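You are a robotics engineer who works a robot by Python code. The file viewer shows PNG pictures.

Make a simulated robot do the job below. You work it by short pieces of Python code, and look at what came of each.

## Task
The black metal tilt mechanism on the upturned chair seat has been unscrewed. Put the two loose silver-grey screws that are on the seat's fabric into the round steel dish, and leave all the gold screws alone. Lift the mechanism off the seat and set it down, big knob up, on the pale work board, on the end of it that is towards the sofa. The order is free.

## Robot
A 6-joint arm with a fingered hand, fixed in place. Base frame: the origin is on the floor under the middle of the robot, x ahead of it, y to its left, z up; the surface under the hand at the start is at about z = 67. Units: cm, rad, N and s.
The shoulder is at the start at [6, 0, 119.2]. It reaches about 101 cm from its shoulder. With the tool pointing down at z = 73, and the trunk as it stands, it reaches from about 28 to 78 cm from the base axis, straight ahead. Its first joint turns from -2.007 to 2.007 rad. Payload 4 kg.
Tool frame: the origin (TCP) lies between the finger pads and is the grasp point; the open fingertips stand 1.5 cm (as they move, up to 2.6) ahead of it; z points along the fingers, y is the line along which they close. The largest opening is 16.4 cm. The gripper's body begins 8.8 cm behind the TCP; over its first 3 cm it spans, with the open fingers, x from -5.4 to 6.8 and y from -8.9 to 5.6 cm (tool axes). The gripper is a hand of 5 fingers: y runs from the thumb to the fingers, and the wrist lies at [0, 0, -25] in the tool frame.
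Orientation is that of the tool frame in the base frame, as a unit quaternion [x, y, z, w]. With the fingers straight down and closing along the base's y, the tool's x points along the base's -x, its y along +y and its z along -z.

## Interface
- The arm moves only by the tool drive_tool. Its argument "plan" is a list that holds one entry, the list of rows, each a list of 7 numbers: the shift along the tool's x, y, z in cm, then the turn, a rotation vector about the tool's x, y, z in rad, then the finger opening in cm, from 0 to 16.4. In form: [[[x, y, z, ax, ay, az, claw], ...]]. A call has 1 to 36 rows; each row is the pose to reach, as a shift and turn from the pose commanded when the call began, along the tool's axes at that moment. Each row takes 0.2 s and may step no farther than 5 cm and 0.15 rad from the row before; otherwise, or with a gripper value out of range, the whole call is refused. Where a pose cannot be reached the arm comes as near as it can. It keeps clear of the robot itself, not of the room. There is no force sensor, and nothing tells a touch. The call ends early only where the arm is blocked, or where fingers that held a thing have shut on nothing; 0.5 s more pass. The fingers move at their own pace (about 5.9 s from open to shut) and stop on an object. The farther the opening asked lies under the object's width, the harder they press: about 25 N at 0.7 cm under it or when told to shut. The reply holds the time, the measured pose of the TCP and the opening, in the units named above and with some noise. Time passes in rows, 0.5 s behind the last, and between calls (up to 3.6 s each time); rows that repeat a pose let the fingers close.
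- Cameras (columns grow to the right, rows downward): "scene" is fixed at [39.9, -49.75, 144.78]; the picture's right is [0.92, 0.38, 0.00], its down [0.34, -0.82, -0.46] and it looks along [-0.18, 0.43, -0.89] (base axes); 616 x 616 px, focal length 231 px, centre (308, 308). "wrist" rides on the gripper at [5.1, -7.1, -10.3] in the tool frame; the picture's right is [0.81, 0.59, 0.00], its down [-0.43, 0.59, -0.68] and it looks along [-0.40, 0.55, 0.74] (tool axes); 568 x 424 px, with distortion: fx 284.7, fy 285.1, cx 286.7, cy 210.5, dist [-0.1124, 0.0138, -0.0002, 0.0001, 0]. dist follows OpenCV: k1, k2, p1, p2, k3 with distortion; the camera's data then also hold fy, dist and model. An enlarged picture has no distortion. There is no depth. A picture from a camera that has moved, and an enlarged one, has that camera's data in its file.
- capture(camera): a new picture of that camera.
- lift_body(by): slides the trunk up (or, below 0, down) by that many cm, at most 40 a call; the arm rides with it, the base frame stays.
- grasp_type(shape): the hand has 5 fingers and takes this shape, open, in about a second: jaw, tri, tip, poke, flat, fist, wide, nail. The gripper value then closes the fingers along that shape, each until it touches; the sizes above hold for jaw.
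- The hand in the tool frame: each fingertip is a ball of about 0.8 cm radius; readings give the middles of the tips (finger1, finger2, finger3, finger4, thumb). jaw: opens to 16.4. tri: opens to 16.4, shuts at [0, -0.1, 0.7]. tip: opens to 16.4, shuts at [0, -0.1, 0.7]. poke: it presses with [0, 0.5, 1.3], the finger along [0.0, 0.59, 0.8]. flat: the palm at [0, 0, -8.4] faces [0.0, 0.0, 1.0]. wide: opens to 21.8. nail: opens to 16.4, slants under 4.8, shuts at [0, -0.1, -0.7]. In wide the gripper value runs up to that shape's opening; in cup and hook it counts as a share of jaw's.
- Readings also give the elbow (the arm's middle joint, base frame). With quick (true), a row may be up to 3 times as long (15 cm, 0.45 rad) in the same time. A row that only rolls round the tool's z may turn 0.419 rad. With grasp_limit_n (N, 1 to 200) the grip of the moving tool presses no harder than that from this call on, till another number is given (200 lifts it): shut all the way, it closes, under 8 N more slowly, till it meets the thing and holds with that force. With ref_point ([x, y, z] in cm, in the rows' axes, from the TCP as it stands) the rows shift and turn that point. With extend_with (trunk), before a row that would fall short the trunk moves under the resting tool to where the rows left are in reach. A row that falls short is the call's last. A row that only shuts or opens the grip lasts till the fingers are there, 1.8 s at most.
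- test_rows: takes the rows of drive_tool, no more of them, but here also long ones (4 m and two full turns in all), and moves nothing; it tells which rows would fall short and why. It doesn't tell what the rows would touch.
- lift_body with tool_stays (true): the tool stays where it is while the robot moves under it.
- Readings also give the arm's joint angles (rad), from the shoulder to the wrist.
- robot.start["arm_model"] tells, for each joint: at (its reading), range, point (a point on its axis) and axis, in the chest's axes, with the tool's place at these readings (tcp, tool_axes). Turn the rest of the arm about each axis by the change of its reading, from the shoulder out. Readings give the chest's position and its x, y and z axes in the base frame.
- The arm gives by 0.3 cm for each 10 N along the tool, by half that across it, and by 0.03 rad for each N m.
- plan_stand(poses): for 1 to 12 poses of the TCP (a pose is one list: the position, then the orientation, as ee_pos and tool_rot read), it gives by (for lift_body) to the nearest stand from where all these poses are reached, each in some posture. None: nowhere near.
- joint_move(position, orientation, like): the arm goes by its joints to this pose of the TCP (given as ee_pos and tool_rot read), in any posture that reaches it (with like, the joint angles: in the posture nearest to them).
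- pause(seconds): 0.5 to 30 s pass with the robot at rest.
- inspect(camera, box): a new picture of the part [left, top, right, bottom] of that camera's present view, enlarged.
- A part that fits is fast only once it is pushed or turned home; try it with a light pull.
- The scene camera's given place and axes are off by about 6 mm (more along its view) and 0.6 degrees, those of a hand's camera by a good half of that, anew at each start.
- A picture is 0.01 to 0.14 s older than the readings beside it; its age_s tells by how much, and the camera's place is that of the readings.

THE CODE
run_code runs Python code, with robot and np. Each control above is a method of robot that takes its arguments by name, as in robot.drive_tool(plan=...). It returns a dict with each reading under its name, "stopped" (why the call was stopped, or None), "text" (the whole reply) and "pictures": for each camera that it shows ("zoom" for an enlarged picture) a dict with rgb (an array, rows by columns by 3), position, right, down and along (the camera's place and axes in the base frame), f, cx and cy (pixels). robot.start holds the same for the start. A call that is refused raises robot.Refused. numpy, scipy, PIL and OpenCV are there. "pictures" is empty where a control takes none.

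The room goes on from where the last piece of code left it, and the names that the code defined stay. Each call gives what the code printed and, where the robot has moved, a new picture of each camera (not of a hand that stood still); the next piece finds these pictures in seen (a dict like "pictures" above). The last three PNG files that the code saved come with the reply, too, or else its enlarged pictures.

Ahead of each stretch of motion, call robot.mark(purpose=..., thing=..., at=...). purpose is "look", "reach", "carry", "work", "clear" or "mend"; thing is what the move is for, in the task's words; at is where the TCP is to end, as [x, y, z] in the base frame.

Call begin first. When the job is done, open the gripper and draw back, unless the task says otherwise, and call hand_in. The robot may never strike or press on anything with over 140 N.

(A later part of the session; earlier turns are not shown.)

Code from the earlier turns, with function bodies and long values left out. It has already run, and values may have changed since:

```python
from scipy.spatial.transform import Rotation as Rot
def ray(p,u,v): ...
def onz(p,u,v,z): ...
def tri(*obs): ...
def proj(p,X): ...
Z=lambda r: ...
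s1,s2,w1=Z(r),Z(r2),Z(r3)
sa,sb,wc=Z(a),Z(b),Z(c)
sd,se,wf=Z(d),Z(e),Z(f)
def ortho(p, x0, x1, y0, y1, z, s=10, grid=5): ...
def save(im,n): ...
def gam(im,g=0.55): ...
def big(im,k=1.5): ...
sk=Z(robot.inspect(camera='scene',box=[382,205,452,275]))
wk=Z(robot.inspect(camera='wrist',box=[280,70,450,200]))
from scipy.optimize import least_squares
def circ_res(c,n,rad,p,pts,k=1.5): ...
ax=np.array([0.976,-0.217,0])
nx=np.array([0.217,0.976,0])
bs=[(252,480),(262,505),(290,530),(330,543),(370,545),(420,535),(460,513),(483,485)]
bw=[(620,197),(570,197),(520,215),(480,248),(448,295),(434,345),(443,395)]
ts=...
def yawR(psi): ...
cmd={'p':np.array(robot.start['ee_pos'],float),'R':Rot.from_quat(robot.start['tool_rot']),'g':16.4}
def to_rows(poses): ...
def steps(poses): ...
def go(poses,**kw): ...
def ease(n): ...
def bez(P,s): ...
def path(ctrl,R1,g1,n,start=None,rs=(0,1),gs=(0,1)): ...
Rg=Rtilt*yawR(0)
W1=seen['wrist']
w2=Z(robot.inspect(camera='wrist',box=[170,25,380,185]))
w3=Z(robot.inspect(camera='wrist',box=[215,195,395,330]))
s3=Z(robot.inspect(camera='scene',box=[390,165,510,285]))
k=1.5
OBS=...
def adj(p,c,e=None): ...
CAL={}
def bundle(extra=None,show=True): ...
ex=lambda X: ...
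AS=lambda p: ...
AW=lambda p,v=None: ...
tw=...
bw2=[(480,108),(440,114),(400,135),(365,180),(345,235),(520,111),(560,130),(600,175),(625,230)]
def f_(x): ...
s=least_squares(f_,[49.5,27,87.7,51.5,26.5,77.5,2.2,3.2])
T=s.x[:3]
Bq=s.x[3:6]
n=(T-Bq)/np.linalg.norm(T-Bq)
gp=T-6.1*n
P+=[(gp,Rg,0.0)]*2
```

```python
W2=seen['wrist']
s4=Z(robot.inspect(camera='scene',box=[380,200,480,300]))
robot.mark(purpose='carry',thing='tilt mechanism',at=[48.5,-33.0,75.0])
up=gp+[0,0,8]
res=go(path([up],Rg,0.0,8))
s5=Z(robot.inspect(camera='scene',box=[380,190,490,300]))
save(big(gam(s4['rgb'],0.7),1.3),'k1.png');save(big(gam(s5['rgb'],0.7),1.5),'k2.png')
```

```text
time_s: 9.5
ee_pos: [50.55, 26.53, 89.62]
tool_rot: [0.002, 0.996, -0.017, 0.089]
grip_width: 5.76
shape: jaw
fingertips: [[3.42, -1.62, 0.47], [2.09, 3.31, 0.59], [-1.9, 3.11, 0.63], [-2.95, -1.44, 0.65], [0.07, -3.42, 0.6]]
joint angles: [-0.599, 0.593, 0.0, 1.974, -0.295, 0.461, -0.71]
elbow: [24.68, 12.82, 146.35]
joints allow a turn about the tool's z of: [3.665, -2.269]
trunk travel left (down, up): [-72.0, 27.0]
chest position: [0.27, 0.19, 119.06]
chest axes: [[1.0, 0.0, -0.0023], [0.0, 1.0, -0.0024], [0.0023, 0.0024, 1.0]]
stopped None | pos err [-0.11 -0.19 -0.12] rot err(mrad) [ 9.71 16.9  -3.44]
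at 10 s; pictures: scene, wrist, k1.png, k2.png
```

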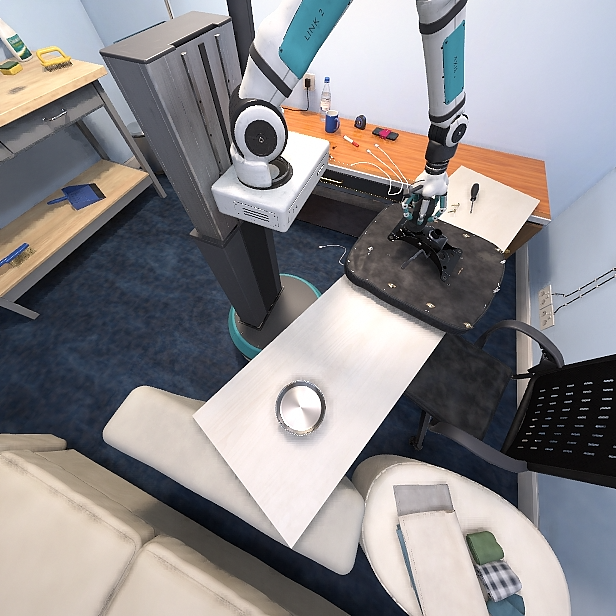

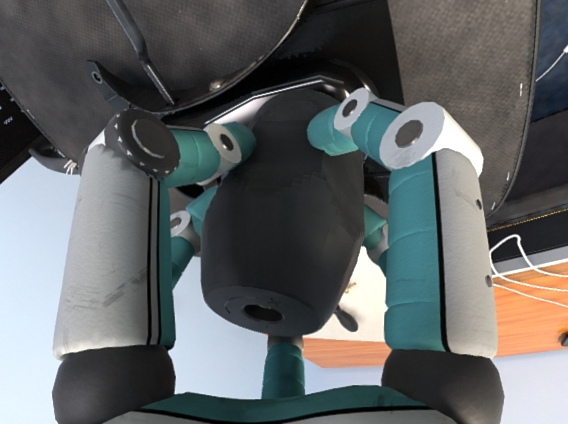

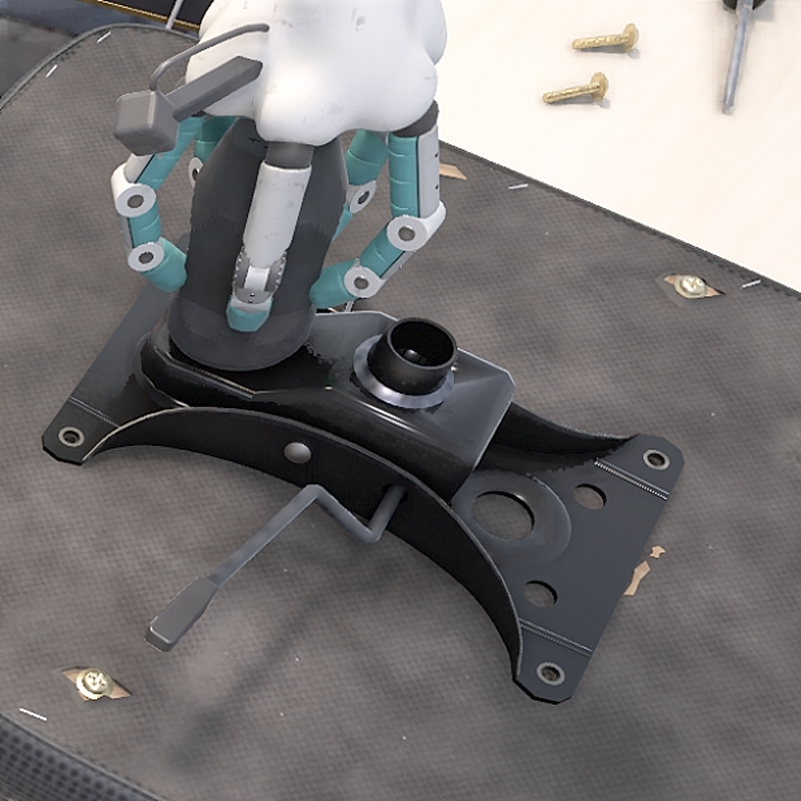

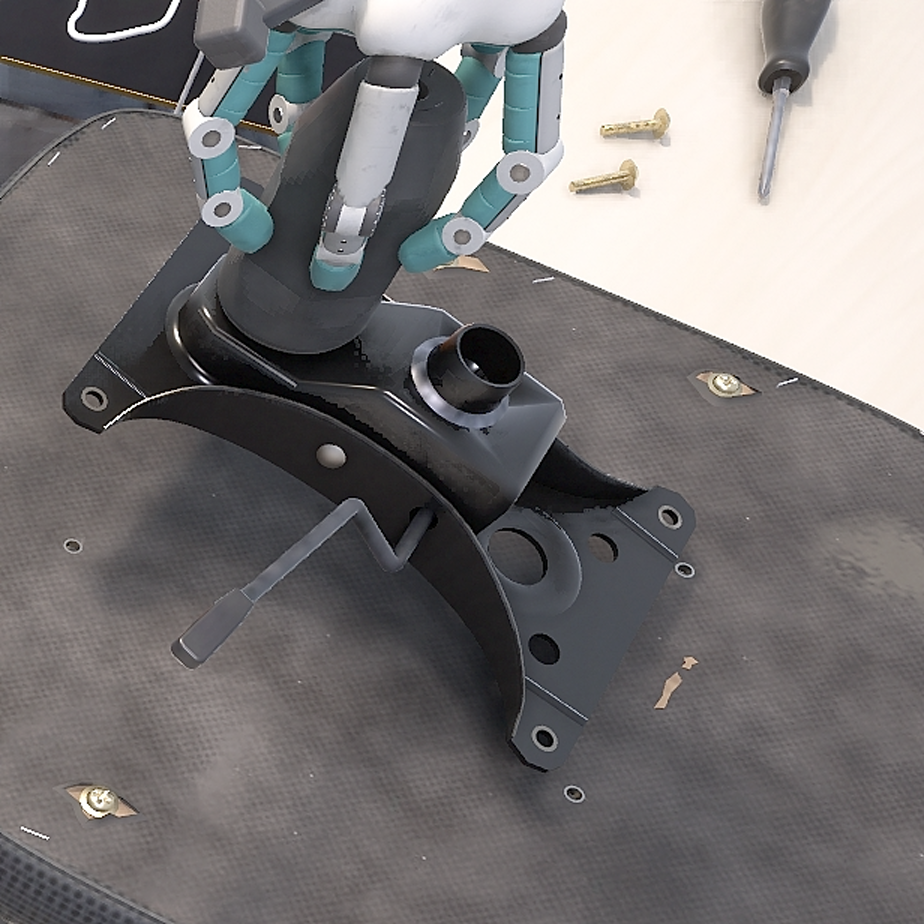

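```python
W3=seen['wrist']
M={n_:CAL['X'][n_].copy() for n_ in ['A','B','C','tube','top','rivet','bend']}
M['D']=np.array([49.31,34.76,73.88])
for nm,uv in [('h1',(590,496)),('h2',(541,594))]: M[nm]=onz(AS(s4),uv[0]/1.3,uv[1]/1.3,73.85)
M['lever']=onz(AS(s4),160/1.3,642/1.3,78.0)
cen=(M['A']+M['B']+M['C']+M['D'])/4
for c_ in 'ABCD':
    d_=M[c_]-cen; M['k'+c_]=M[c_]+np.sign(d_@ax)*ax*1.2+np.sign(d_@nx)*nx*1.7-[0,0,0.3]
M['cen']=cen
def pnp(obs,x0):
    def f(x):
        R=Rot.from_rotvec(x[3:]);r=[]
        for p,nm,u,v in obs: r+=list(proj(p,R.apply(M[nm]-gp)+x[:3])-[u,v])
        return r
    s=least_squares(f,x0);print('res',np.array(f(s.x)).round(1));return s.x
obs=[(AS(s5),nm,u/1.5,v/1.5) for nm,u,v in [('A',93,399),('B',544,739),('C',670,517),('tube',491,354),('rivet',331,456),('bend',358,507),('h1',602,548),('h2',544,649)]]+[(AW(W3),'top',263,313),(AW(W3),'B',96.5,76)]
x=pnp(obs,np.r_[up,0,0.2,0]);print(x[:3],x[3:]*57.3)
Rm=Rot.from_rotvec(x[3:]);pm=x[:3]
for nm in ['kA','kB','kC','kD','lever','top']: print(nm,Rm.apply(M[nm]-gp)+pm)
print('top in tool',Rot.from_quat(res['tool_rot']).inv().apply(Rm.apply(M['top']-gp)+pm-res['ee_pos']))
w5=Z(robot.inspect(camera='wrist',box=[130,70,450,400]));save(big(gam(w5['rgb'],0.6),1.7),'k1.png')
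```

```text
res [ 1.2 -1.3  1.  -0.5 -0.9  0.5 -0.6  0.3  0.3 -1.3 -1.5 -2.4 -0.  -0.2
  0.8  0.1 -1.2 -2.4 -0.6 -0.1]
[50.72 26.74 88.92] [ 2.88 13.28 -1.38]
kA [42.56 18.8  82.04]
kB [67.81 12.49 75.73]
kC [72.37 30.87 75.65]
kD [47.06 37.15 81.95]
lever [50.47  5.89 84.  ]
top [50.94 26.78 94.97]
top in tool [-1.33  0.08 -5.2 ]
at 10 s; pictures: k1.png
```

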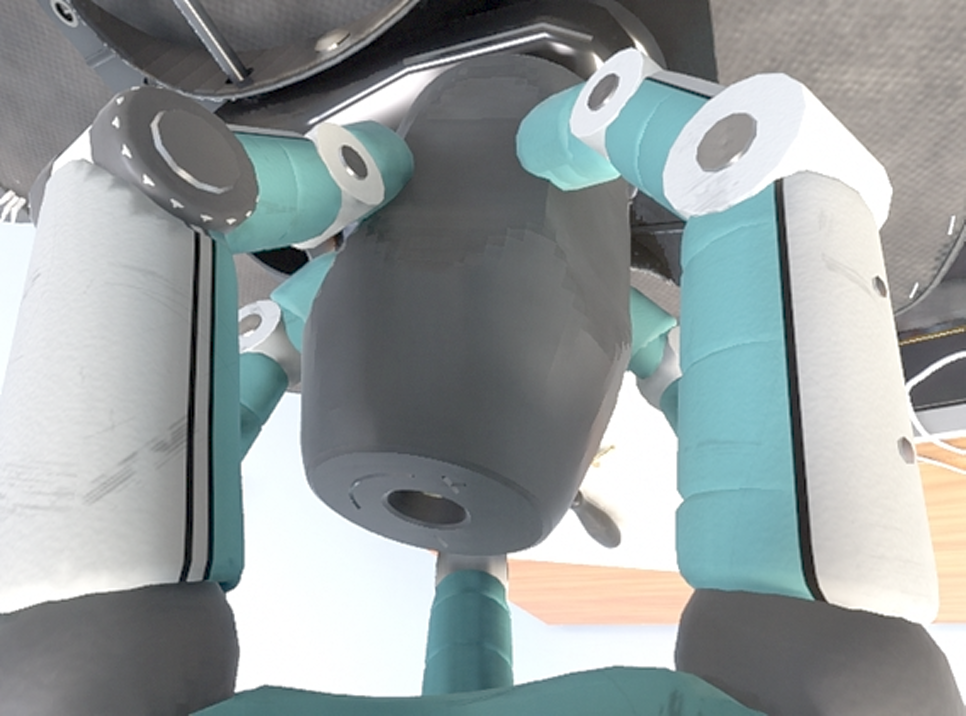

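```python
c1=np.array([5.71,-59.98,67]);c2=np.array([46.01,-75.31,67]);vh=(c2-c1)/np.linalg.norm(c2-c1);uh=np.array([-vh[1],vh[0],0]);e0=(c1+c2)/2
dish=np.array([35.46,-45.07,67])
am=(M['B']+M['C']-M['A']-M['D']);am/=np.linalg.norm(am)
dpsi=np.arctan2(vh[1],vh[0])-np.pi-np.arctan2(am[1],am[0])+np.radians(1.4);print(np.degrees(dpsi))
cen_t=e0+41*uh+0.5*vh
Rz=lambda a:Rot.from_rotvec([0,0,a])
place=cen_t+Rz(dpsi).apply(gp-cen);place[2]=75.7;print(place)
hov=place.copy();hov[2]=84.0
hov[:2]-=1.2*vh[:2]
N=32
P=path([[53,22,100],[56,-30,98],hov],Rg,0.0,N)
def sm(t,a,b):
    q=np.clip((t-a)/(b-a),0,1);return 0.55*q+0.45*(0.5-0.5*np.cos(np.pi*q))
P=[(p,Rz(dpsi*sm((i+1)/N,0.04,0.97))*Rg,g) for i,(p,R,g) in enumerate(P)]
print(steps(P))
loc={nm:Rg.inv().apply(Rm.apply(M[nm]-gp)+pm-up) for nm in ['kA','kB','kC','kD','lever']}
for p,R,g in P[1::2]: print(p.round(0),{nm:tuple(float(t) for t in (R.apply(l)+p).round(0)) for nm,l in loc.items()})
print(robot.test_rows(plan=[to_rows(P+[(place,P[-1][1],0.0)])])['text'])
```

```text
-186.85874631393978
[ 49.48 -32.74  75.7 ]
(np.float64(3.2166538833493354), 0.13764913707385637)
[51. 26. 90.] {'kA': (42.0, 19.0, 83.0), 'kB': (67.0, 11.0, 76.0), 'kC': (73.0, 30.0, 76.0), 'kD': (48.0, 37.0, 82.0), 'lever': (50.0, 6.0, 85.0)}
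[51. 25. 92.] {'kA': (42.0, 19.0, 84.0), 'kB': (65.0, 8.0, 78.0), 'kC': (73.0, 25.0, 78.0), 'kD': (50.0, 36.0, 84.0), 'lever': (47.0, 5.0, 86.0)}
[52. 23. 93.] {'kA': (41.0, 18.0, 85.0), 'kB': (62.0, 3.0, 79.0), 'kC': (73.0, 19.0, 79.0), 'kD': (52.0, 34.0, 85.0), 'lever': (44.0, 3.0, 87.0)}
[52. 19. 94.] {'kA': (41.0, 17.0, 87.0), 'kB': (59.0, -3.0, 80.0), 'kC': (72.0, 10.0, 80.0), 'kD': (55.0, 29.0, 87.0), 'lever': (40.0, 1.0, 89.0)}
[53. 14. 95.] {'kA': (41.0, 14.0, 88.0), 'kB': (54.0, -8.0, 81.0), 'kC': (70.0, 1.0, 81.0), 'kD': (58.0, 24.0, 88.0), 'lever': (37.0, -0.0, 90.0)}
[53.  8. 96.] {'kA': (42.0, 12.0, 88.0), 'kB': (49.0, -14.0, 82.0), 'kC': (67.0, -9.0, 82.0), 'kD': (60.0, 16.0, 88.0), 'lever': (35.0, -2.0, 90.0)}
[53.  2. 96.] {'kA': (44.0, 8.0, 88.0), 'kB': (43.0, -18.0, 82.0), 'kC': (62.0, -18.0, 82.0), 'kD': (62.0, 8.0, 88.0), 'lever': (33.0, -3.0, 90.0)}
[53. -4. 96.] {'kA': (46.0, 4.0, 88.0), 'kB': (38.0, -21.0, 82.0), 'kC': (57.0, -26.0, 82.0), 'kD': (64.0, -1.0, 88.0), 'lever': (32.0, -3.0, 90.0)}
[ 53. -11.  95.] {'kA': (48.0, -0.0, 88.0), 'kB': (34.0, -23.0, 81.0), 'kC': (50.0, -33.0, 81.0), 'kD': (64.0, -10.0, 87.0), 'lever': (33.0, -4.0, 89.0)}
[ 53. -17.  94.] {'kA': (51.0, -6.0, 86.0), 'kB': (32.0, -23.0, 80.0), 'kC': (44.0, -37.0, 80.0), 'kD': (64.0, -19.0, 86.0), 'lever': (36.0, -5.0, 88.0)}
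[ 52. -22.  93.] {'kA': (53.0, -11.0, 85.0), 'kB': (30.0, -23.0, 78.0), 'kC': (39.0, -40.0, 78.0), 'kD': (62.0, -27.0, 85.0), 'lever': (39.0, -6.0, 87.0)}
[ 52. -27.  91.] {'kA': (55.0, -16.0, 83.0), 'kB': (30.0, -22.0, 77.0), 'kC': (34.0, -41.0, 76.0), 'kD': (60.0, -34.0, 83.0), 'lever': (42.0, -8.0, 85.0)}
[ 51. -30.  88.] {'kA': (56.0, -20.0, 81.0), 'kB': (30.0, -21.0, 74.0), 'kC': (31.0, -40.0, 74.0), 'kD': (57.0, -39.0, 80.0), 'lever': (45.0, -10.0, 83.0)}
[ 49. -32.  86.] {'kA': (57.0, -23.0, 78.0), 'kB': (31.0, -19.0, 72.0), 'kC': (28.0, -38.0, 72.0), 'kD': (54.0, -42.0, 78.0), 'lever': (48.0, -11.0, 80.0)}
[ 49. -32.  85.] {'kA': (57.0, -25.0, 77.0), 'kB': (32.0, -17.0, 71.0), 'kC': (27.0, -35.0, 70.0), 'kD': (52.0, -43.0, 77.0), 'lever': (50.0, -11.0, 79.0)}
[ 48. -32.  84.] {'kA': (57.0, -25.0, 76.0), 'kB': (33.0, -16.0, 70.0), 'kC': (26.0, -34.0, 70.0), 'kD': (51.0, -43.0, 76.0), 'lever': (51.0, -12.0, 78.0)}
every row is in reach
fingertips at the last pose, as now bent (base frame): [[53.0, -31.7, 74.5], [51.1, -36.4, 74.5], [47.2, -35.8, 75.2], [46.7, -31.2, 75.7], [49.9, -29.5, 75.2]]
at 10 s; pictures: scene, wrist
```

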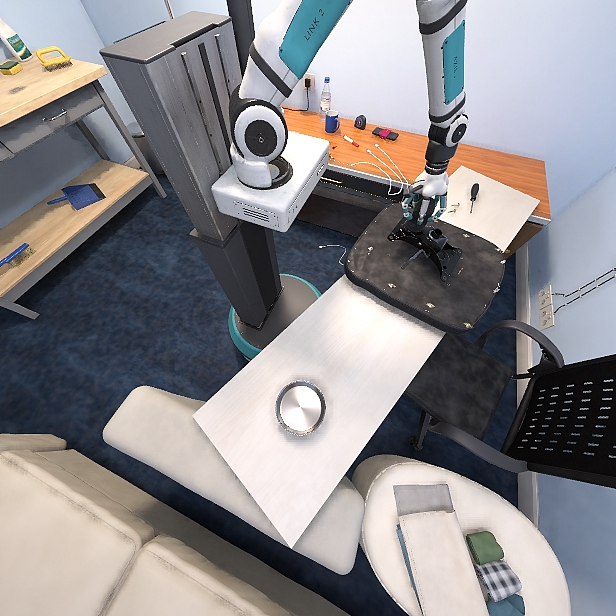

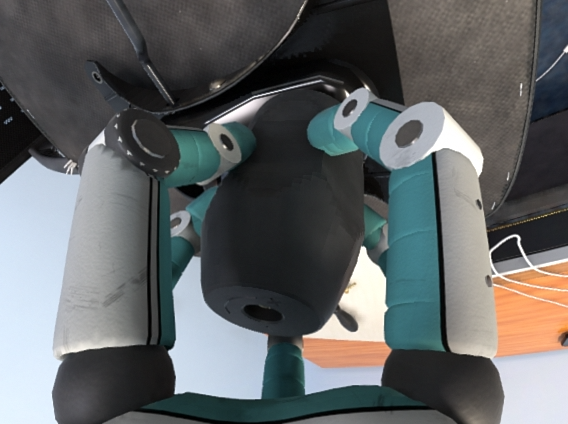

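```python
hov[2]=85.5
P=path([[52,24,101],[56,-32,99],hov],Rg,0.0,N)
P=[(p,Rz(dpsi*sm((i+1)/N,0.05,0.95))*Rg,g) for i,(p,R,g) in enumerate(P)]
print(steps(P))
robot.mark(purpose='carry',thing='tilt mechanism',at=[float(x) for x in place])
res=go(P)
s6=Z(robot.inspect(camera='scene',box=[255,280,415,440]))
s7=Z(robot.inspect(camera='scene',box=[355,200,465,310]))
save(big(gam(s6['rgb'],0.6),1.5),'k1.png');save(big(gam(s7['rgb'],0.9),1.5),'k2.png')
```

```text
(np.float64(3.240156132430513), 0.1421674827620263)
time_s: 17.0
ee_pos: [48.44, -32.45, 85.33]
tool_rot: [0.993, -0.059, -0.095, -0.027]
grip_width: 5.72
shape: jaw
fingertips: [[3.51, -1.6, 0.46], [2.28, 3.31, 0.68], [-1.77, 3.11, 0.61], [-2.81, -1.33, 0.64], [-0.04, -3.29, 0.53]]
joint angles: [0.63, 0.866, 0.0, 1.597, -0.072, 0.867, 1.114]
elbow: [29.88, -16.99, 139.25]
joints allow a turn about the tool's z of: [1.745, -4.014]
trunk travel left (down, up): [-72.0, 27.0]
chest position: [0.31, -0.03, 119.07]
chest axes: [[1.0, 0.0, -0.0024], [0.0, 1.0, 0.0011], [0.0024, -0.0011, 1.0]]
stopped None | pos err [ 0.08 -0.14 -0.17] rot err(mrad) [-0.9  -1.85  1.04]
at 17 s; pictures: scene, wrist, k1.png, k2.png
```

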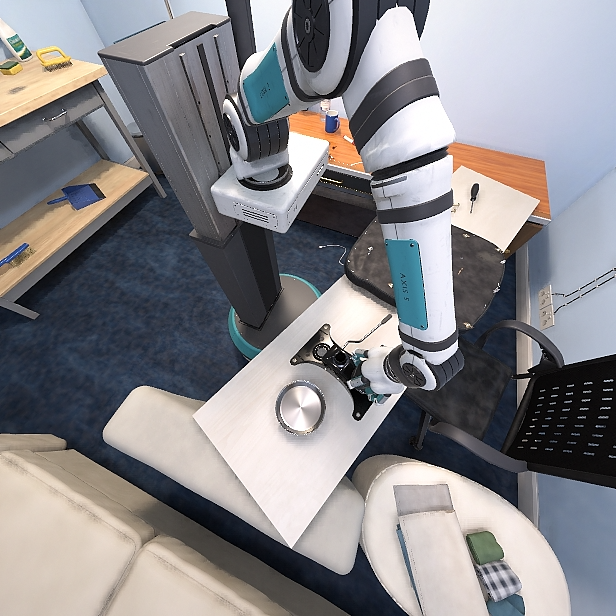

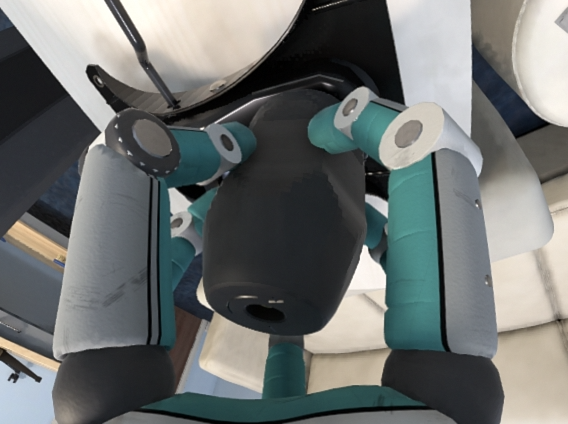

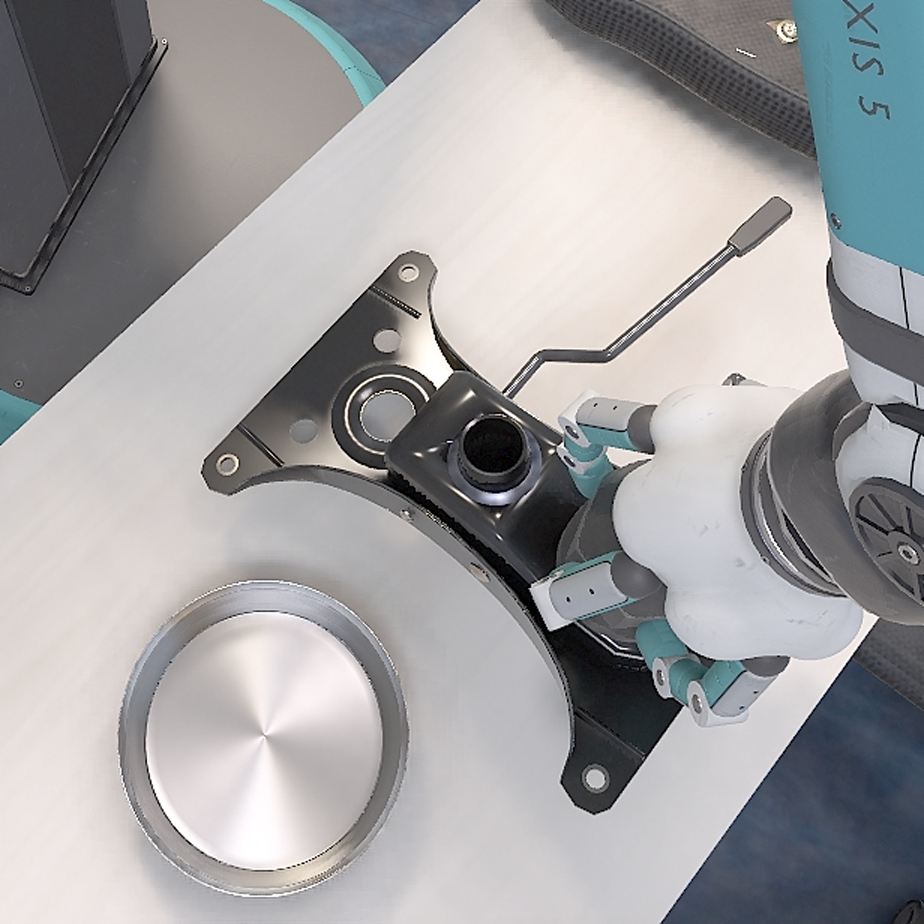

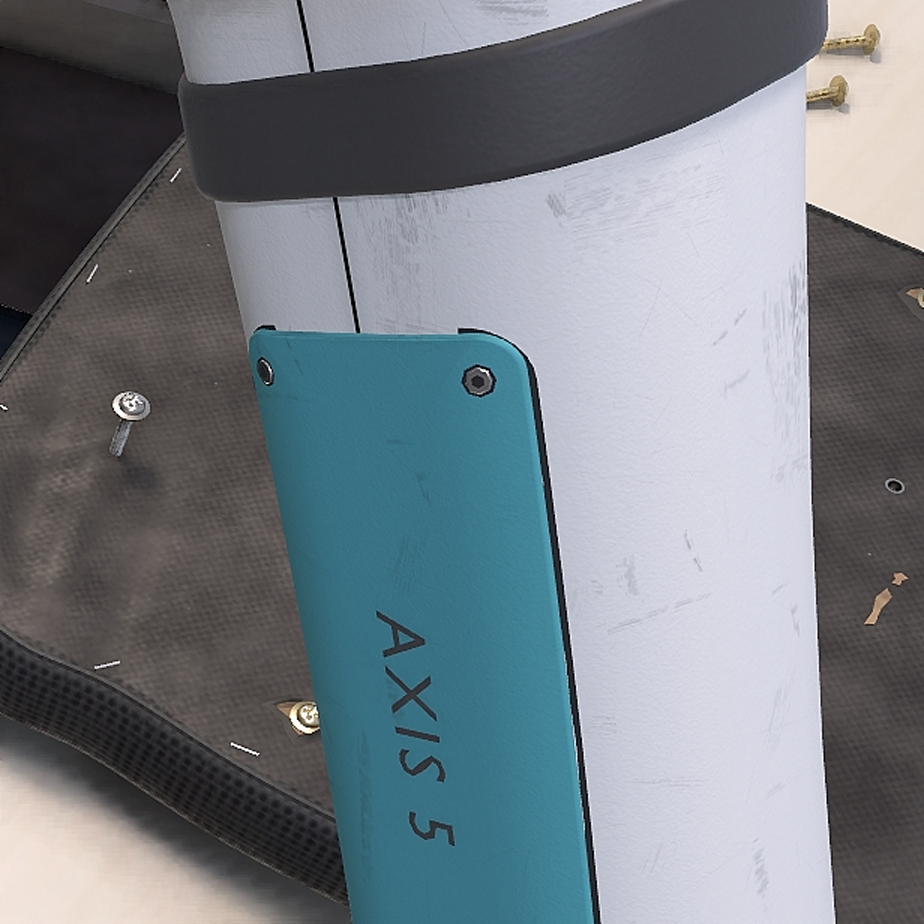

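```python
W4=seen['wrist']
obs=[(AS(s6),nm,u/1.5,v/1.5) for nm,u,v in [('B',408,272),('C',227,464),('D',595,778),('tube',493,446),('h1',304,431),('h2',387,340)]]+[(AW(W4),'top',264,314),(AW(W4),'B',97,80)]
x=pnp(obs,np.r_[hov,(Rz(dpsi)*Rm).as_rotvec()])
Rm2=Rot.from_rotvec(x[3:]);pm2=x[:3];print(pm2,np.degrees(np.arccos(Rm2.apply([0,0,1])[2])))
K={nm:Rm2.apply(M[nm]-gp)+pm2 for nm in ['kA','kB','kC','kD','lever','top','cen']};print(K)
Rc=cmd['R'];edge=(K['kB']+K['kC'])/2
zn=Rm2.apply([0,0,1]);rv=np.cross(zn,[0,0,1]);rv*=np.arccos(zn[2])/np.linalg.norm(rv)
sh=np.array([0,0,67-edge[2]])-1.0*vh
p1=hov+sh;edge1=edge+sh
p2=edge1+Rot.from_rotvec(rv).apply(p1-edge1);print(p1,p2,rv)
```

```text
res [-0.4  0.2 -0.8 -0.2  1.6 -1.5 -1.3 -3.  -1.3 -0.5 -1.1 -0.3  1.8  0.9
  2.8 -2.8]
[ 48.85 -32.56  84.97] 13.032188500479187
{'kA': array([ 57.66, -25.56,  77.85]), 'kB': array([ 33.05, -16.89,  71.8 ]), 'kC': array([ 26.7 , -34.72,  72.08]), 'kD': array([ 51.37, -43.38,  78.12]), 'lever': array([ 51.08, -11.91,  79.71]), 'top': array([ 48.73, -32.49,  91.02]), 'cen': array([ 42.13, -30.11,  75.25])}
[ 47.42 -31.96  80.56] [ 49.77 -32.97  75.8 ] [ 0.09  0.21 -0.  ]
at 17 s; pictures: none, as the robot has not moved
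```

```python
pts=[hov+(p1-hov)*t for t in np.linspace(0,1,20)]+[edge1+Rot.from_rotvec(rv*t).apply(p1-edge1)-[0,0,0.35*t] for t in np.linspace(0.05,1,20)]
pts=np.array(pts);L=np.r_[0,np.cumsum(np.linalg.norm(np.diff(pts,axis=0),axis=1))]
P=[(np.array([np.interp(s**0.85*L[-1],L,pts[:,k_]) for k_ in range(3)]),Rc,0.0) for s in ease(13)]
robot.mark(purpose='carry',thing='tilt mechanism',at=[float(x) for x in pts[-1]])
res=go(P)
s8=Z(robot.inspect(camera='scene',box=[255,280,415,440]))
save(big(gam(s8['rgb'],0.7),1.5),'k1.png')
```

```text
time_s: 20.0
ee_pos: [49.7, -32.96, 76.26]
tool_rot: [0.992, -0.057, -0.109, -0.035]
grip_width: 5.72
shape: jaw
fingertips: [[3.58, -1.63, 0.64], [2.33, 3.39, 0.74], [-1.78, 3.1, 0.51], [-2.74, -1.28, 0.31], [0.01, -3.31, 0.49]]
joint angles: [0.621, 1.117, 0.0, 1.403, -0.075, 0.843, 1.122]
elbow: [33.24, -19.66, 131.09]
joints allow a turn about the tool's z of: [1.745, -4.014]
trunk travel left (down, up): [-72.0, 27.0]
chest position: [0.04, 0.07, 119.1]
chest axes: [[1.0, -0.0001, -0.0006], [0.0001, 1.0, -0.0001], [0.0006, 0.0001, 1.0]]
stopped None | pos err [-0.07  0.01  0.81] rot err(mrad) [17.09 25.08  4.13]
at 20 s; pictures: scene, wrist, k1.png
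```

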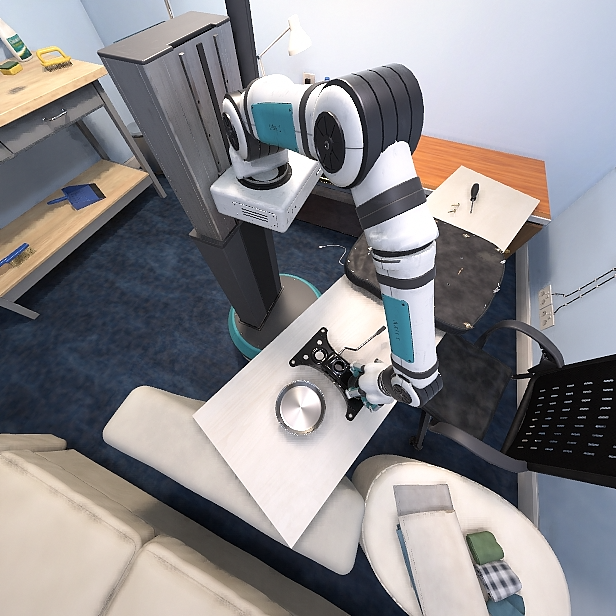

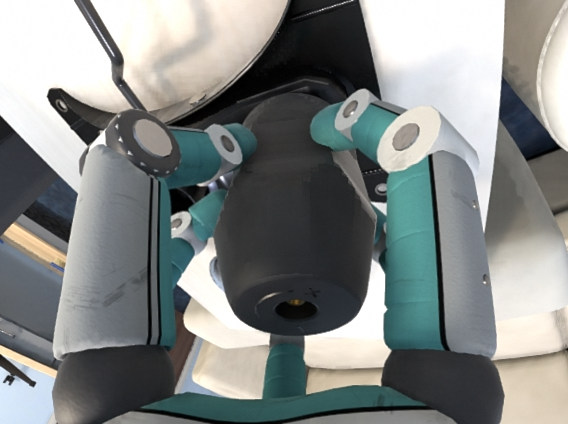

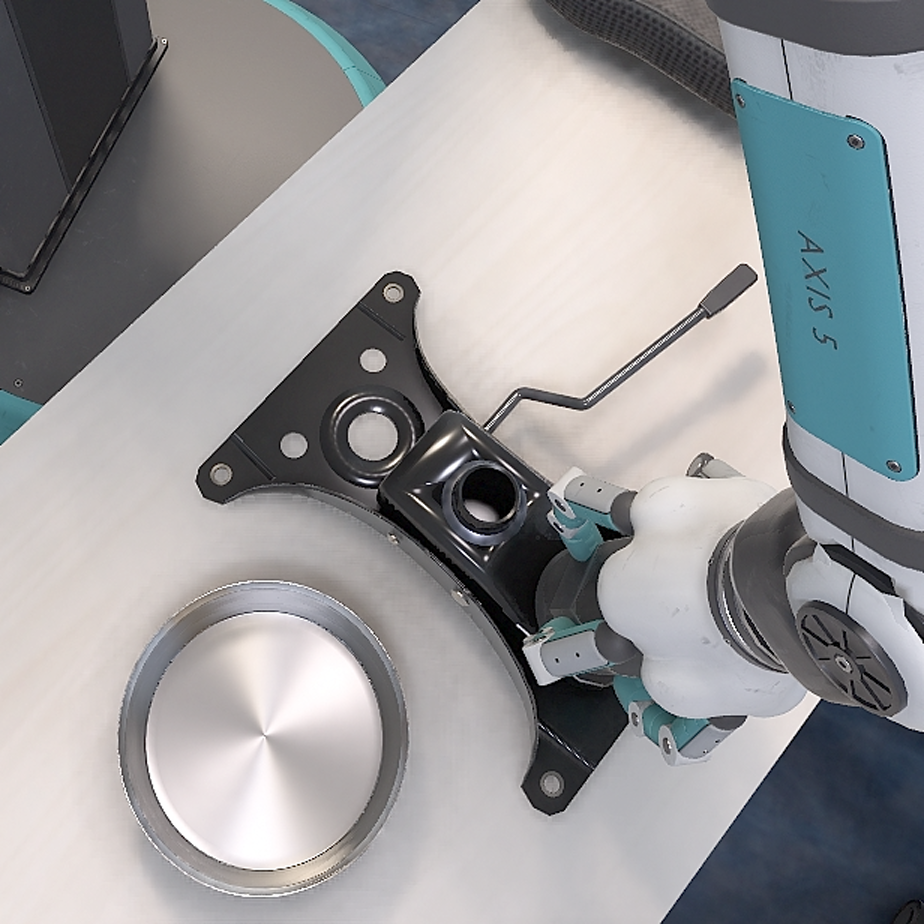

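```python
W5=seen['wrist']
obs=[(AS(s8),nm,u/1.5,v/1.5) for nm,u,v in [('B',393,292),('C',220,474),('D',552,784),('tube',487,494),('h1',294,445),('h2',373,360)]]+[(AW(W5),'top',297,310),(AW(W5),'B',63,104),(AW(W5),'D',381,188)]
x=pnp(obs,np.r_[place,Rz(dpsi).as_rotvec()])
Rm3=Rot.from_rotvec(x[3:]);pm3=x[:3];print(pm3,np.degrees(np.arccos(Rm3.apply([0,0,1])[2])))
K={nm:Rm3.apply(M[nm]-gp)+pm3 for nm in ['kA','kB','kC','kD','lever','top','cen']};print(K)
print('screw1 base',onz(AS(sa),288,370,73.6))
for z in (76,76.5,77): print('head',onz(AS(sa),318,282,z))
print('screw2 head',tri((AS(sb),298,276),(AW(wc,0),277,274)),onz(AW(wc,0),220,155,73.95),onz(AS(sb),283,322,74.1))
print(np.linalg.norm(onz(AS(sa),284,277,76.5)-onz(AS(sa),353,288,76.5)))
```

```text
res [-0.6  0.1 -0.7 -0.8 -0.9 -0.8 -1.9 -1.2 -1.9 -0.5 -1.9 -0.6  0.4 -0.1
 -1.7 -3.1  6.8  0.1]
[ 49.96 -33.12  75.57] 0.6941273514924546
{'kA': array([ 57.31, -25.56,  67.43]), 'kB': array([ 32.15, -16.37,  67.11]), 'kC': array([ 25.66, -34.16,  67.19]), 'kD': array([ 50.88, -43.33,  67.49]), 'lever': array([ 51.48, -12.1 ,  71.67]), 'top': array([ 51.04, -33.55,  81.51]), 'cen': array([ 41.5 , -29.85,  67.61])}
screw1 base [38.48 17.05 73.6 ]
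head [38.44 17.91 76.  ]
head [38.45 17.42 76.5 ]
head [38.46 16.93 77.  ]
screw2 head (array([57.3 , 34.69, 74.44]), array([0.02, 0.02])) [57.09 31.85 73.95] [57.27 33.24 74.1 ]
1.742990742111008
at 20 s; pictures: none, as the robot has not moved
```

```python
pr=cmd['p']+[0,0,0.7]
nk2=-Rc.apply([0,0,1])
out=pr+9.5*nk2
robot.mark(purpose='clear',thing='tilt mechanism',at=[float(x) for x in out])
P=[(pr,Rc,0.0),(pr,Rc,9.0)]+[(pr+d*nk2,Rc,9.0) for d in (0.6,2.0,4.2,6.8,9.5)]
res=go(P)
sc1=np.array([38.47,17.05,73.6])
R1=yawR(np.radians(-125))
if res['stopped'] is None:
    robot.mark(purpose='reach',thing='standing silver-grey screw',at=[38.5,17.05,76.2])
    P=path([out+[0,3,7],[39,14,92],sc1+[0,0,8.5]],R1,4.5,20,rs=(0.05,0.9),gs=(0.2,0.85))
    print(steps(P))
    res=go(P)
```

```text
time_s: 23.7
ee_pos: [51.65, -33.62, 85.36]
tool_rot: [0.993, -0.058, -0.096, -0.027]
grip_width: 8.96
shape: jaw
fingertips: [[4.96, -1.71, 0.6], [3.22, 4.25, 0.71], [-3.12, 4.32, 0.67], [-5.05, -1.77, 0.71], [-0.02, -5.2, 0.69]]
joint angles: [0.613, 0.941, 0.0, 1.447, -0.066, 0.946, 1.119]
elbow: [31.22, -17.66, 136.88]
joints allow a turn about the tool's z of: [1.745, -4.014]
trunk travel left (down, up): [-72.0, 27.0]
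chest position: [0.19, -0.02, 119.15]
chest axes: [[1.0, 0.0, -0.0017], [0.0, 1.0, 0.0006], [0.0017, -0.0006, 1.0]]
stopped None | pos err [ 0.1  -0.03 -0.1 ] rot err(mrad) [-0.59  0.08  3.08]
(np.float64(4.351564388623897), 0.08281304871176928)
time_s: 28.7
ee_pos: [38.47, 16.84, 82.22]
tool_rot: [0.887, 0.463, 0.001, 0.001]
grip_width: 4.46
shape: jaw
fingertips: [[2.91, -0.91, 0.61], [1.76, 2.47, 0.7], [-1.74, 2.38, 0.67], [-2.87, -0.82, 0.62], [-0.04, -2.95, 0.77]]
joint angles: [-0.476, 0.613, 0.0, 2.304, 0.002, 0.222, 1.084]
elbow: [27.2, 10.65, 145.93]
joints allow a turn about the tool's z of: [1.92, -4.014]
trunk travel left (down, up): [-72.0, 27.0]
chest position: [0.15, 0.15, 119.12]
chest axes: [[1.0, 0.0, -0.0011], [0.0, 1.0, -0.0015], [0.0011, 0.0015, 1.0]]
stopped None | pos err [ 0.   -0.21  0.12] rot err(mrad) [-0.85 -2.7   2.23]
at 29 s; pictures: scene, wrist
```

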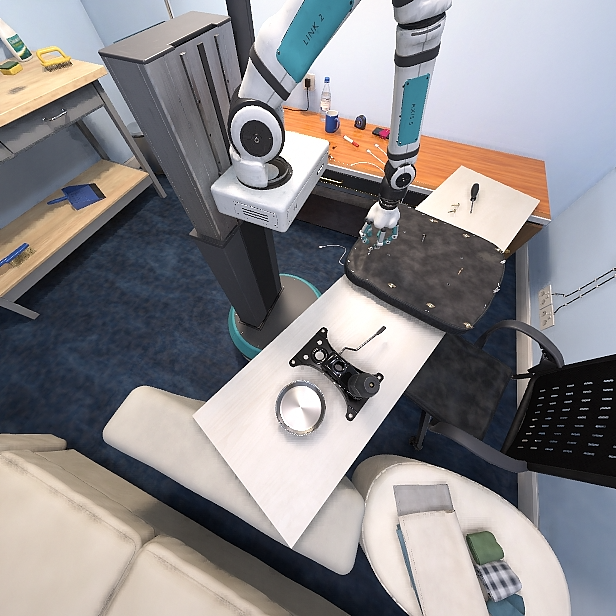

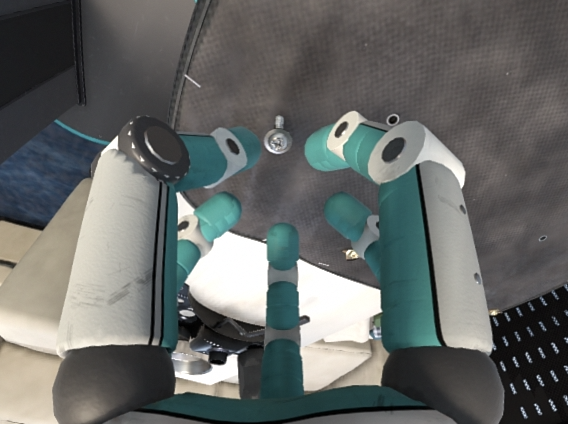

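```python
W6=seen['wrist'];h6=res
w6=Z(robot.inspect(camera='wrist',box=[230,95,326,167]))
s9=Z(robot.inspect(camera='scene',box=[340,185,510,355]))
s10=Z(robot.inspect(camera='scene',box=[404,218,444,258]))
save(big(w6['rgb'],1.5),'k1.png');save(big(gam(s9['rgb'],0.9),1.5),'k2.png');save(s10['rgb'],'k3.png')
```

```text
at 29 s; pictures: k1.png, k2.png, k3.png
```

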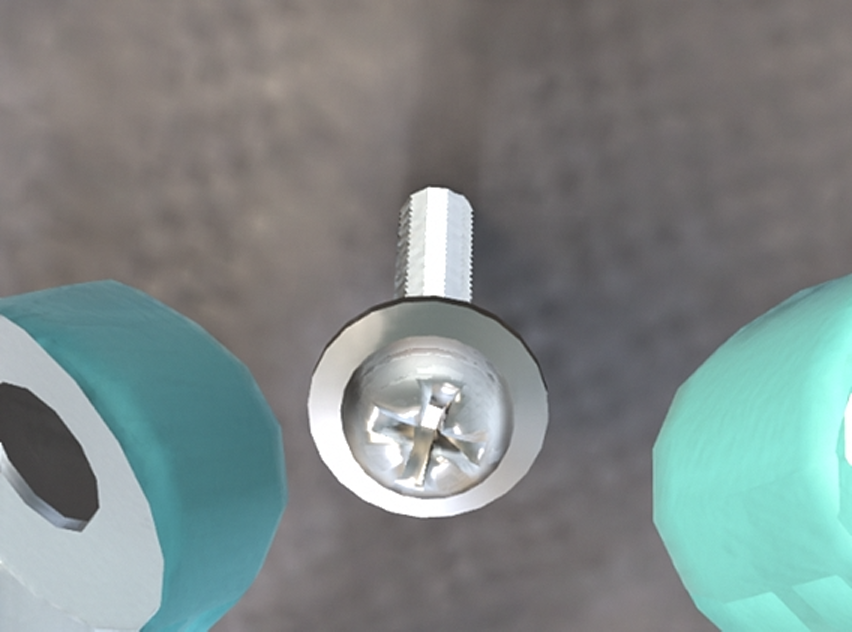

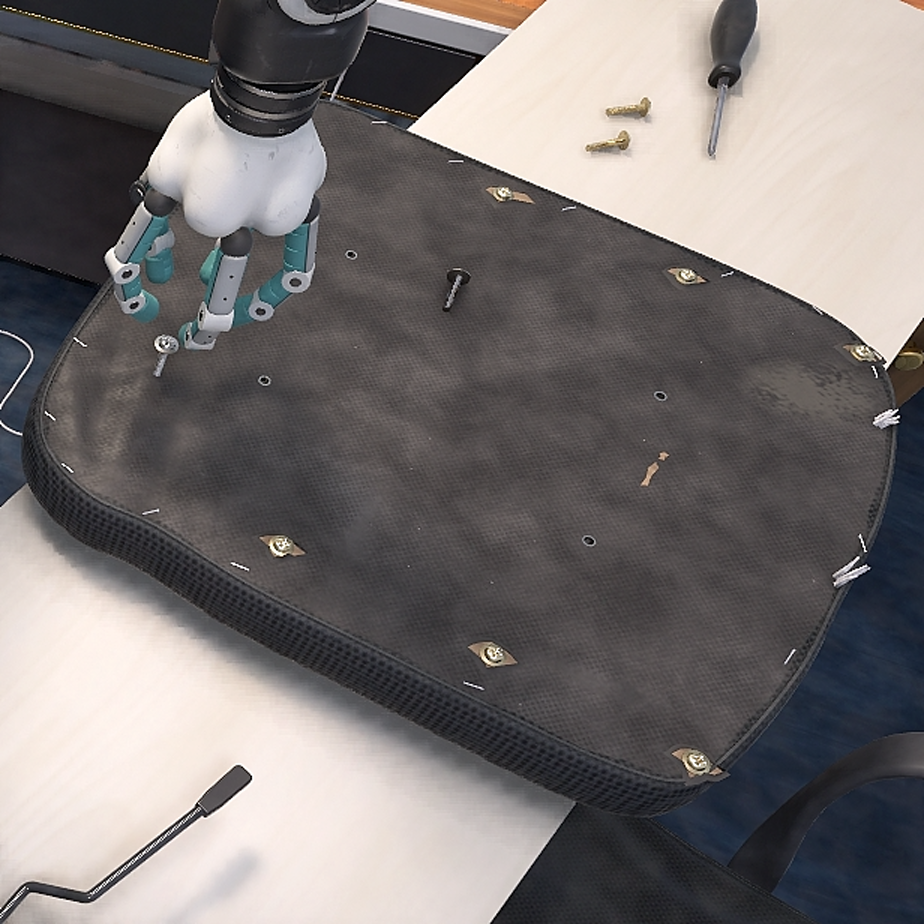

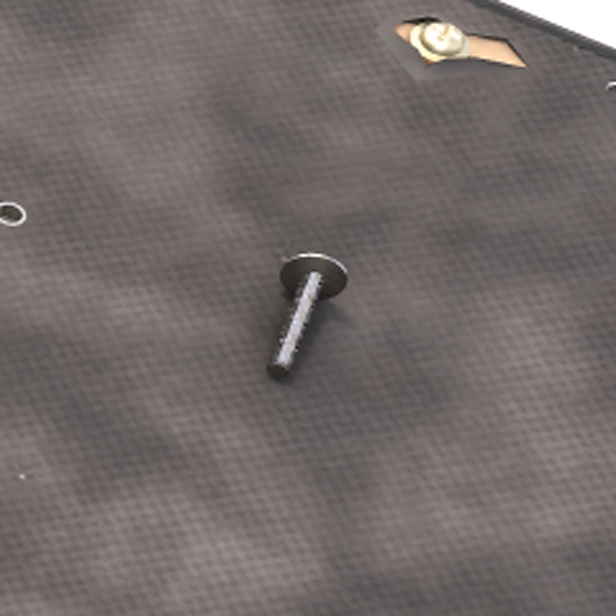

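```python
OBS['fl1']=[(sa,'S',318.5,282.5),(w6,6,428/k,408/k)]
OBS['b1']=[(sa,'S',288,368),(w6,6,436/k,220/k)]
OBS['hA']=[(s9,'S',264/k,380.5/k),(W6,6,392.5,120)]
OBS['hB']=[(s9,'S',589/k,541/k),(W6,6,542.5,238.5)]
OBS['st5']=[(sa,'S',73,277),(W6,6,192.5,81)]
OBS['st6']=[(s9,'S',240/k,566/k),(W6,6,323.5,264.5)]
ex2=lambda X:ex(X)+[(X['hA'][2]-X['hB'][2])/.08,(X['hA'][2]-X['b1'][2]-0.03)/.1,(X['st5'][2]-X['st1'][2])/.1,(X['st6'][2]-X['st2'][2])/.1]
bundle(ex2)
print('s2 head',onz(AS(s10),314,276,CAL['X']['hA'][2]+0.83),'tip',onz(AS(s10),279,371,CAL['X']['hA'][2]+0.27))
```

```text
cost 17.585292689734107 cs [-0.69 -0.28 -0.35] [ 2.23  3.64 -4.74] cw [ 0.12 -0.09  0.16] [ 0.95  2.9  -4.48]
A [45.59 19.6  74.  ] [0.08 0.12 0.27] [0.7, 0.3]
B [69.4  14.33 73.98] [0.15 0.14 0.26] [0.8, 0.5, 1.2]
C [72.75 29.48 73.99] [0.16 0.16 0.26] [0.5, 0.3, 0.2]
tube [58.69 24.72 80.89] [0.09 0.11 0.23] [1.1, 0.5, 0.8]
top [49.07 27.02 87.79] [0.09 0.13 0.25] [0.5, 0.1]
plus [47.96 26.26 87.69] [0.08 0.12 0.25] [0.2, 0.0]
minus [49.66 28.25 87.9 ] [0.09 0.14 0.25] [0.7, 0.1]
g1 [64.68  2.63 73.96] [0.14 0.14 0.27] [0.3, 0.2]
g2 [73.3  42.45 74.01] [0.18 0.2  0.27] [0.2, 0.1, 0.2]
g3 [58.78 45.92 74.1 ] [0.13 0.21 0.28] [0.4, 1.3, 1.5]
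g4 [86.09 39.45 73.99] [0.26 0.25 0.3 ] [0.1, 0.0]
st1 [64.02 46.55 73.85] [0.15 0.2  0.27] [0.3, 0.3, 0.2]
st2 [76.24 43.99 73.88] [0.19 0.2  0.27] [0.8, 1.0, 0.3]
st3 [54.67 48.39 73.94] [0.16 0.33 0.35] [0.3, 0.2]
lg1 [66.8  63.64 67.42] [0.22 0.38 0.36] [0.4, 0.1, 0.1]
lg2 [67.89 69.35 67.42] [0.23 0.43 0.36] [0.1, 0.2, 0.3]
sdtip [77.25 66.83 67.32] [0.28 0.42 0.36] [0.3, 0.3, 0.0]
rivet [55.8  21.29 75.69] [0.09 0.15 0.3 ] [0.4, 0.1]
bend [56.35 16.84 78.07] [0.09 0.13 0.29] [2.4, 0.4]
fl1 [38.08 16.98 77.  ] [0.08 0.08 0.26] [0.8, 0.1]
b1 [38.1  16.91 73.82] [0.08 0.08 0.27] [1.1, 0.1]
hA [45.62 19.57 73.78] [0.08 0.08 0.27] [0.4, 0.2]
hB [69.45 14.3  73.76] [0.15 0.13 0.28] [0.2, 0.2]
st5 [32.02 17.67 73.89] [0.11 0.09 0.27] [0.5, 0.1]
st6 [47.85  2.91 73.89] [0.11 0.14 0.27] [0.2, 0.2]
s2 head [56.86 34.63 74.61] tip [56.71 31.44 74.05]
at 29 s; pictures: none, as the robot has not moved
```

```python
off=np.array([0.0,0.19,0.0])
g1=np.array([38.09,16.96,76.35])+off
robot.mark(purpose='reach',thing='standing silver-grey screw',at=[float(x) for x in g1-off])
P=path([g1+[0,0,3.5],g1],R1,3.4,7,gs=(0,0.8))+[(g1,R1,0.0)]
res=go(P,grasp_limit_n=6)
w7=Z(robot.inspect(camera='wrist',box=[205,120,365,240]))
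s11=Z(robot.inspect(camera='scene',box=[345,220,400,275]))
save(big(w7['rgb'],1.3),'k1.png');save(s11['rgb'],'k2.png')
```

```text
time_s: 32.5
ee_pos: [38.2, 16.99, 76.39]
tool_rot: [0.887, 0.463, 0.001, 0.001]
grip_width: 0.0
shape: jaw
fingertips: [[0.92, -0.26, 0.68], [0.35, 0.81, 0.87], [-0.48, 0.85, 0.67], [-0.81, -0.18, 0.85], [-0.01, -0.75, 0.66]]
joint angles: [-0.483, 0.791, 0.0, 2.243, 0.0, 0.105, 1.091]
elbow: [30.77, 12.83, 141.22]
joints allow a turn about the tool's z of: [1.92, -4.189]
trunk travel left (down, up): [-72.0, 27.0]
chest position: [0.17, 0.17, 119.12]
chest axes: [[1.0, 0.0, -0.0012], [0.0, 1.0, -0.0017], [0.0012, 0.0017, 1.0]]
stopped None | pos err [ 0.11 -0.16  0.04] rot err(mrad) [-0.85 -2.7   2.23]
at 33 s; pictures: scene, wrist, k1.png, k2.png
```

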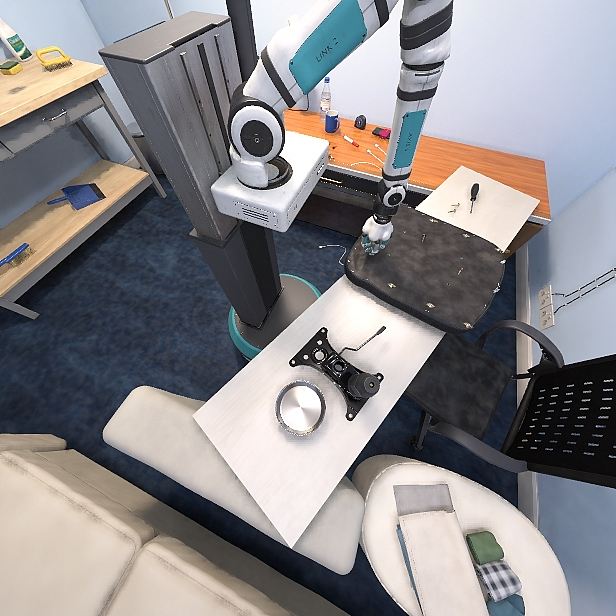

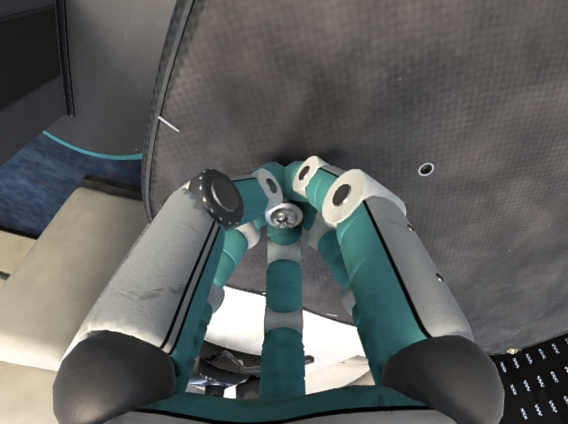

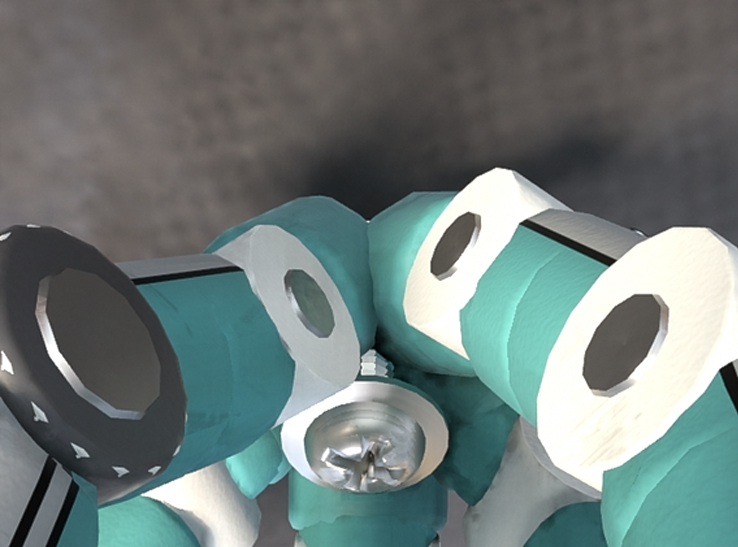

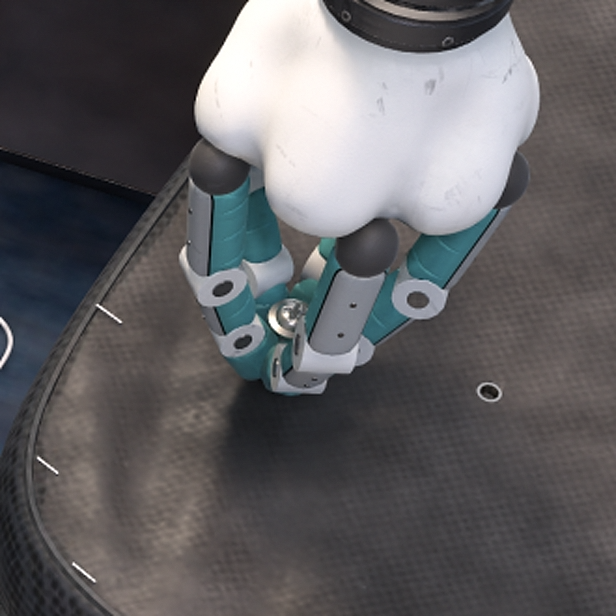

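```python
dish=onz(AS(sd),286,279,67.4);print(dish)
tdir=-(uh*0.6+vh*0.8)  # the screw is to lie down this way, away from the knob
Rd=Rot.from_rotvec(np.cross([0,0,1],tdir)*0.22)*yawR(np.radians(-165))
rel=dish+1.3*tdir;rel[2]=70.4
hv=rel+[0,0,5.5]
robot.mark(purpose='carry',thing='silver-grey screw (first) to the steel dish',at=[float(x) for x in rel])
P=path([g1+[0,0,9],g1+[0,-2,9],[hv[0],hv[1]+3,88],hv+[0,0,8],hv],Rd,0.0,27,rs=(0.15,0.9))
print(steps(P));print([tuple(float(t) for t in p.round(1)) for p,_,_ in P])
t=robot.test_rows(plan=[to_rows(P+[(rel,Rd,0.0)])]);print(t['text'])
if 'every row' in t['text']:
    res=go(P)
    s12=Z(robot.inspect(camera='scene',box=[255,350,375,470]))
    save(big(s12['rgb'],1.3),'k1.png')
```

```text
[ 35.22 -45.13  67.4 ]
(np.float64(4.152100718160034), 0.04631272725600695)
[(38.1, 17.1, 76.6), (38.1, 17.1, 77.3), (38.1, 17.0, 78.5), (38.1, 16.5, 80.0), (38.0, 15.1, 81.6), (37.8, 12.9, 82.7), (37.6, 10.2, 83.5), (37.4, 7.1, 84.1), (37.2, 3.6, 84.5), (37.0, -0.1, 84.9), (36.7, -3.9, 85.1), (36.4, -8.0, 85.3), (36.1, -12.1, 85.4), (35.9, -16.2, 85.4), (35.6, -20.3, 85.3), (35.3, -24.4, 85.1), (35.1, -28.3, 84.8), (34.8, -31.9, 84.4), (34.6, -35.4, 83.9), (34.4, -38.5, 83.2), (34.2, -41.1, 82.3), (34.1, -43.3, 81.1), (34.0, -44.7, 79.6), (34.0, -45.3, 78.0), (34.0, -45.5, 76.9), (34.0, -45.5, 76.1), (34.0, -45.5, 75.9)]
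every row is in reach
fingertips at the last pose, as now bent (base frame): [[35.0, -45.2, 69.8], [34.9, -46.3, 69.5], [34.0, -46.6, 69.4], [33.5, -45.7, 69.2], [34.0, -44.9, 69.6]]
time_s: 39.0
ee_pos: [33.99, -45.76, 75.76]
tool_rot: [0.985, 0.13, 0.11, -0.018]
grip_width: 0.0
shape: jaw
fingertips: [[0.75, -0.06, 0.71], [0.35, 0.81, 0.87], [-0.48, 0.85, 0.67], [-0.81, -0.18, 0.85], [-0.06, -0.7, 0.84]]
joint angles: [1.121, 0.991, 0.0, 1.712, 0.517, 0.454, -0.281]
elbow: [19.93, -28.91, 135.26]
joints allow a turn about the tool's z of: [3.316, -2.618]
trunk travel left (down, up): [-72.0, 27.0]
chest position: [0.12, -0.27, 119.22]
chest axes: [[1.0, 0.0, -0.0007], [0.0, 1.0, 0.0013], [0.0007, -0.0013, 1.0]]
stopped None | pos err [ 0.02 -0.28 -0.14] rot err(mrad) [ 3.67 -2.51  0.96]
at 39 s; pictures: scene, wrist, k1.png
```

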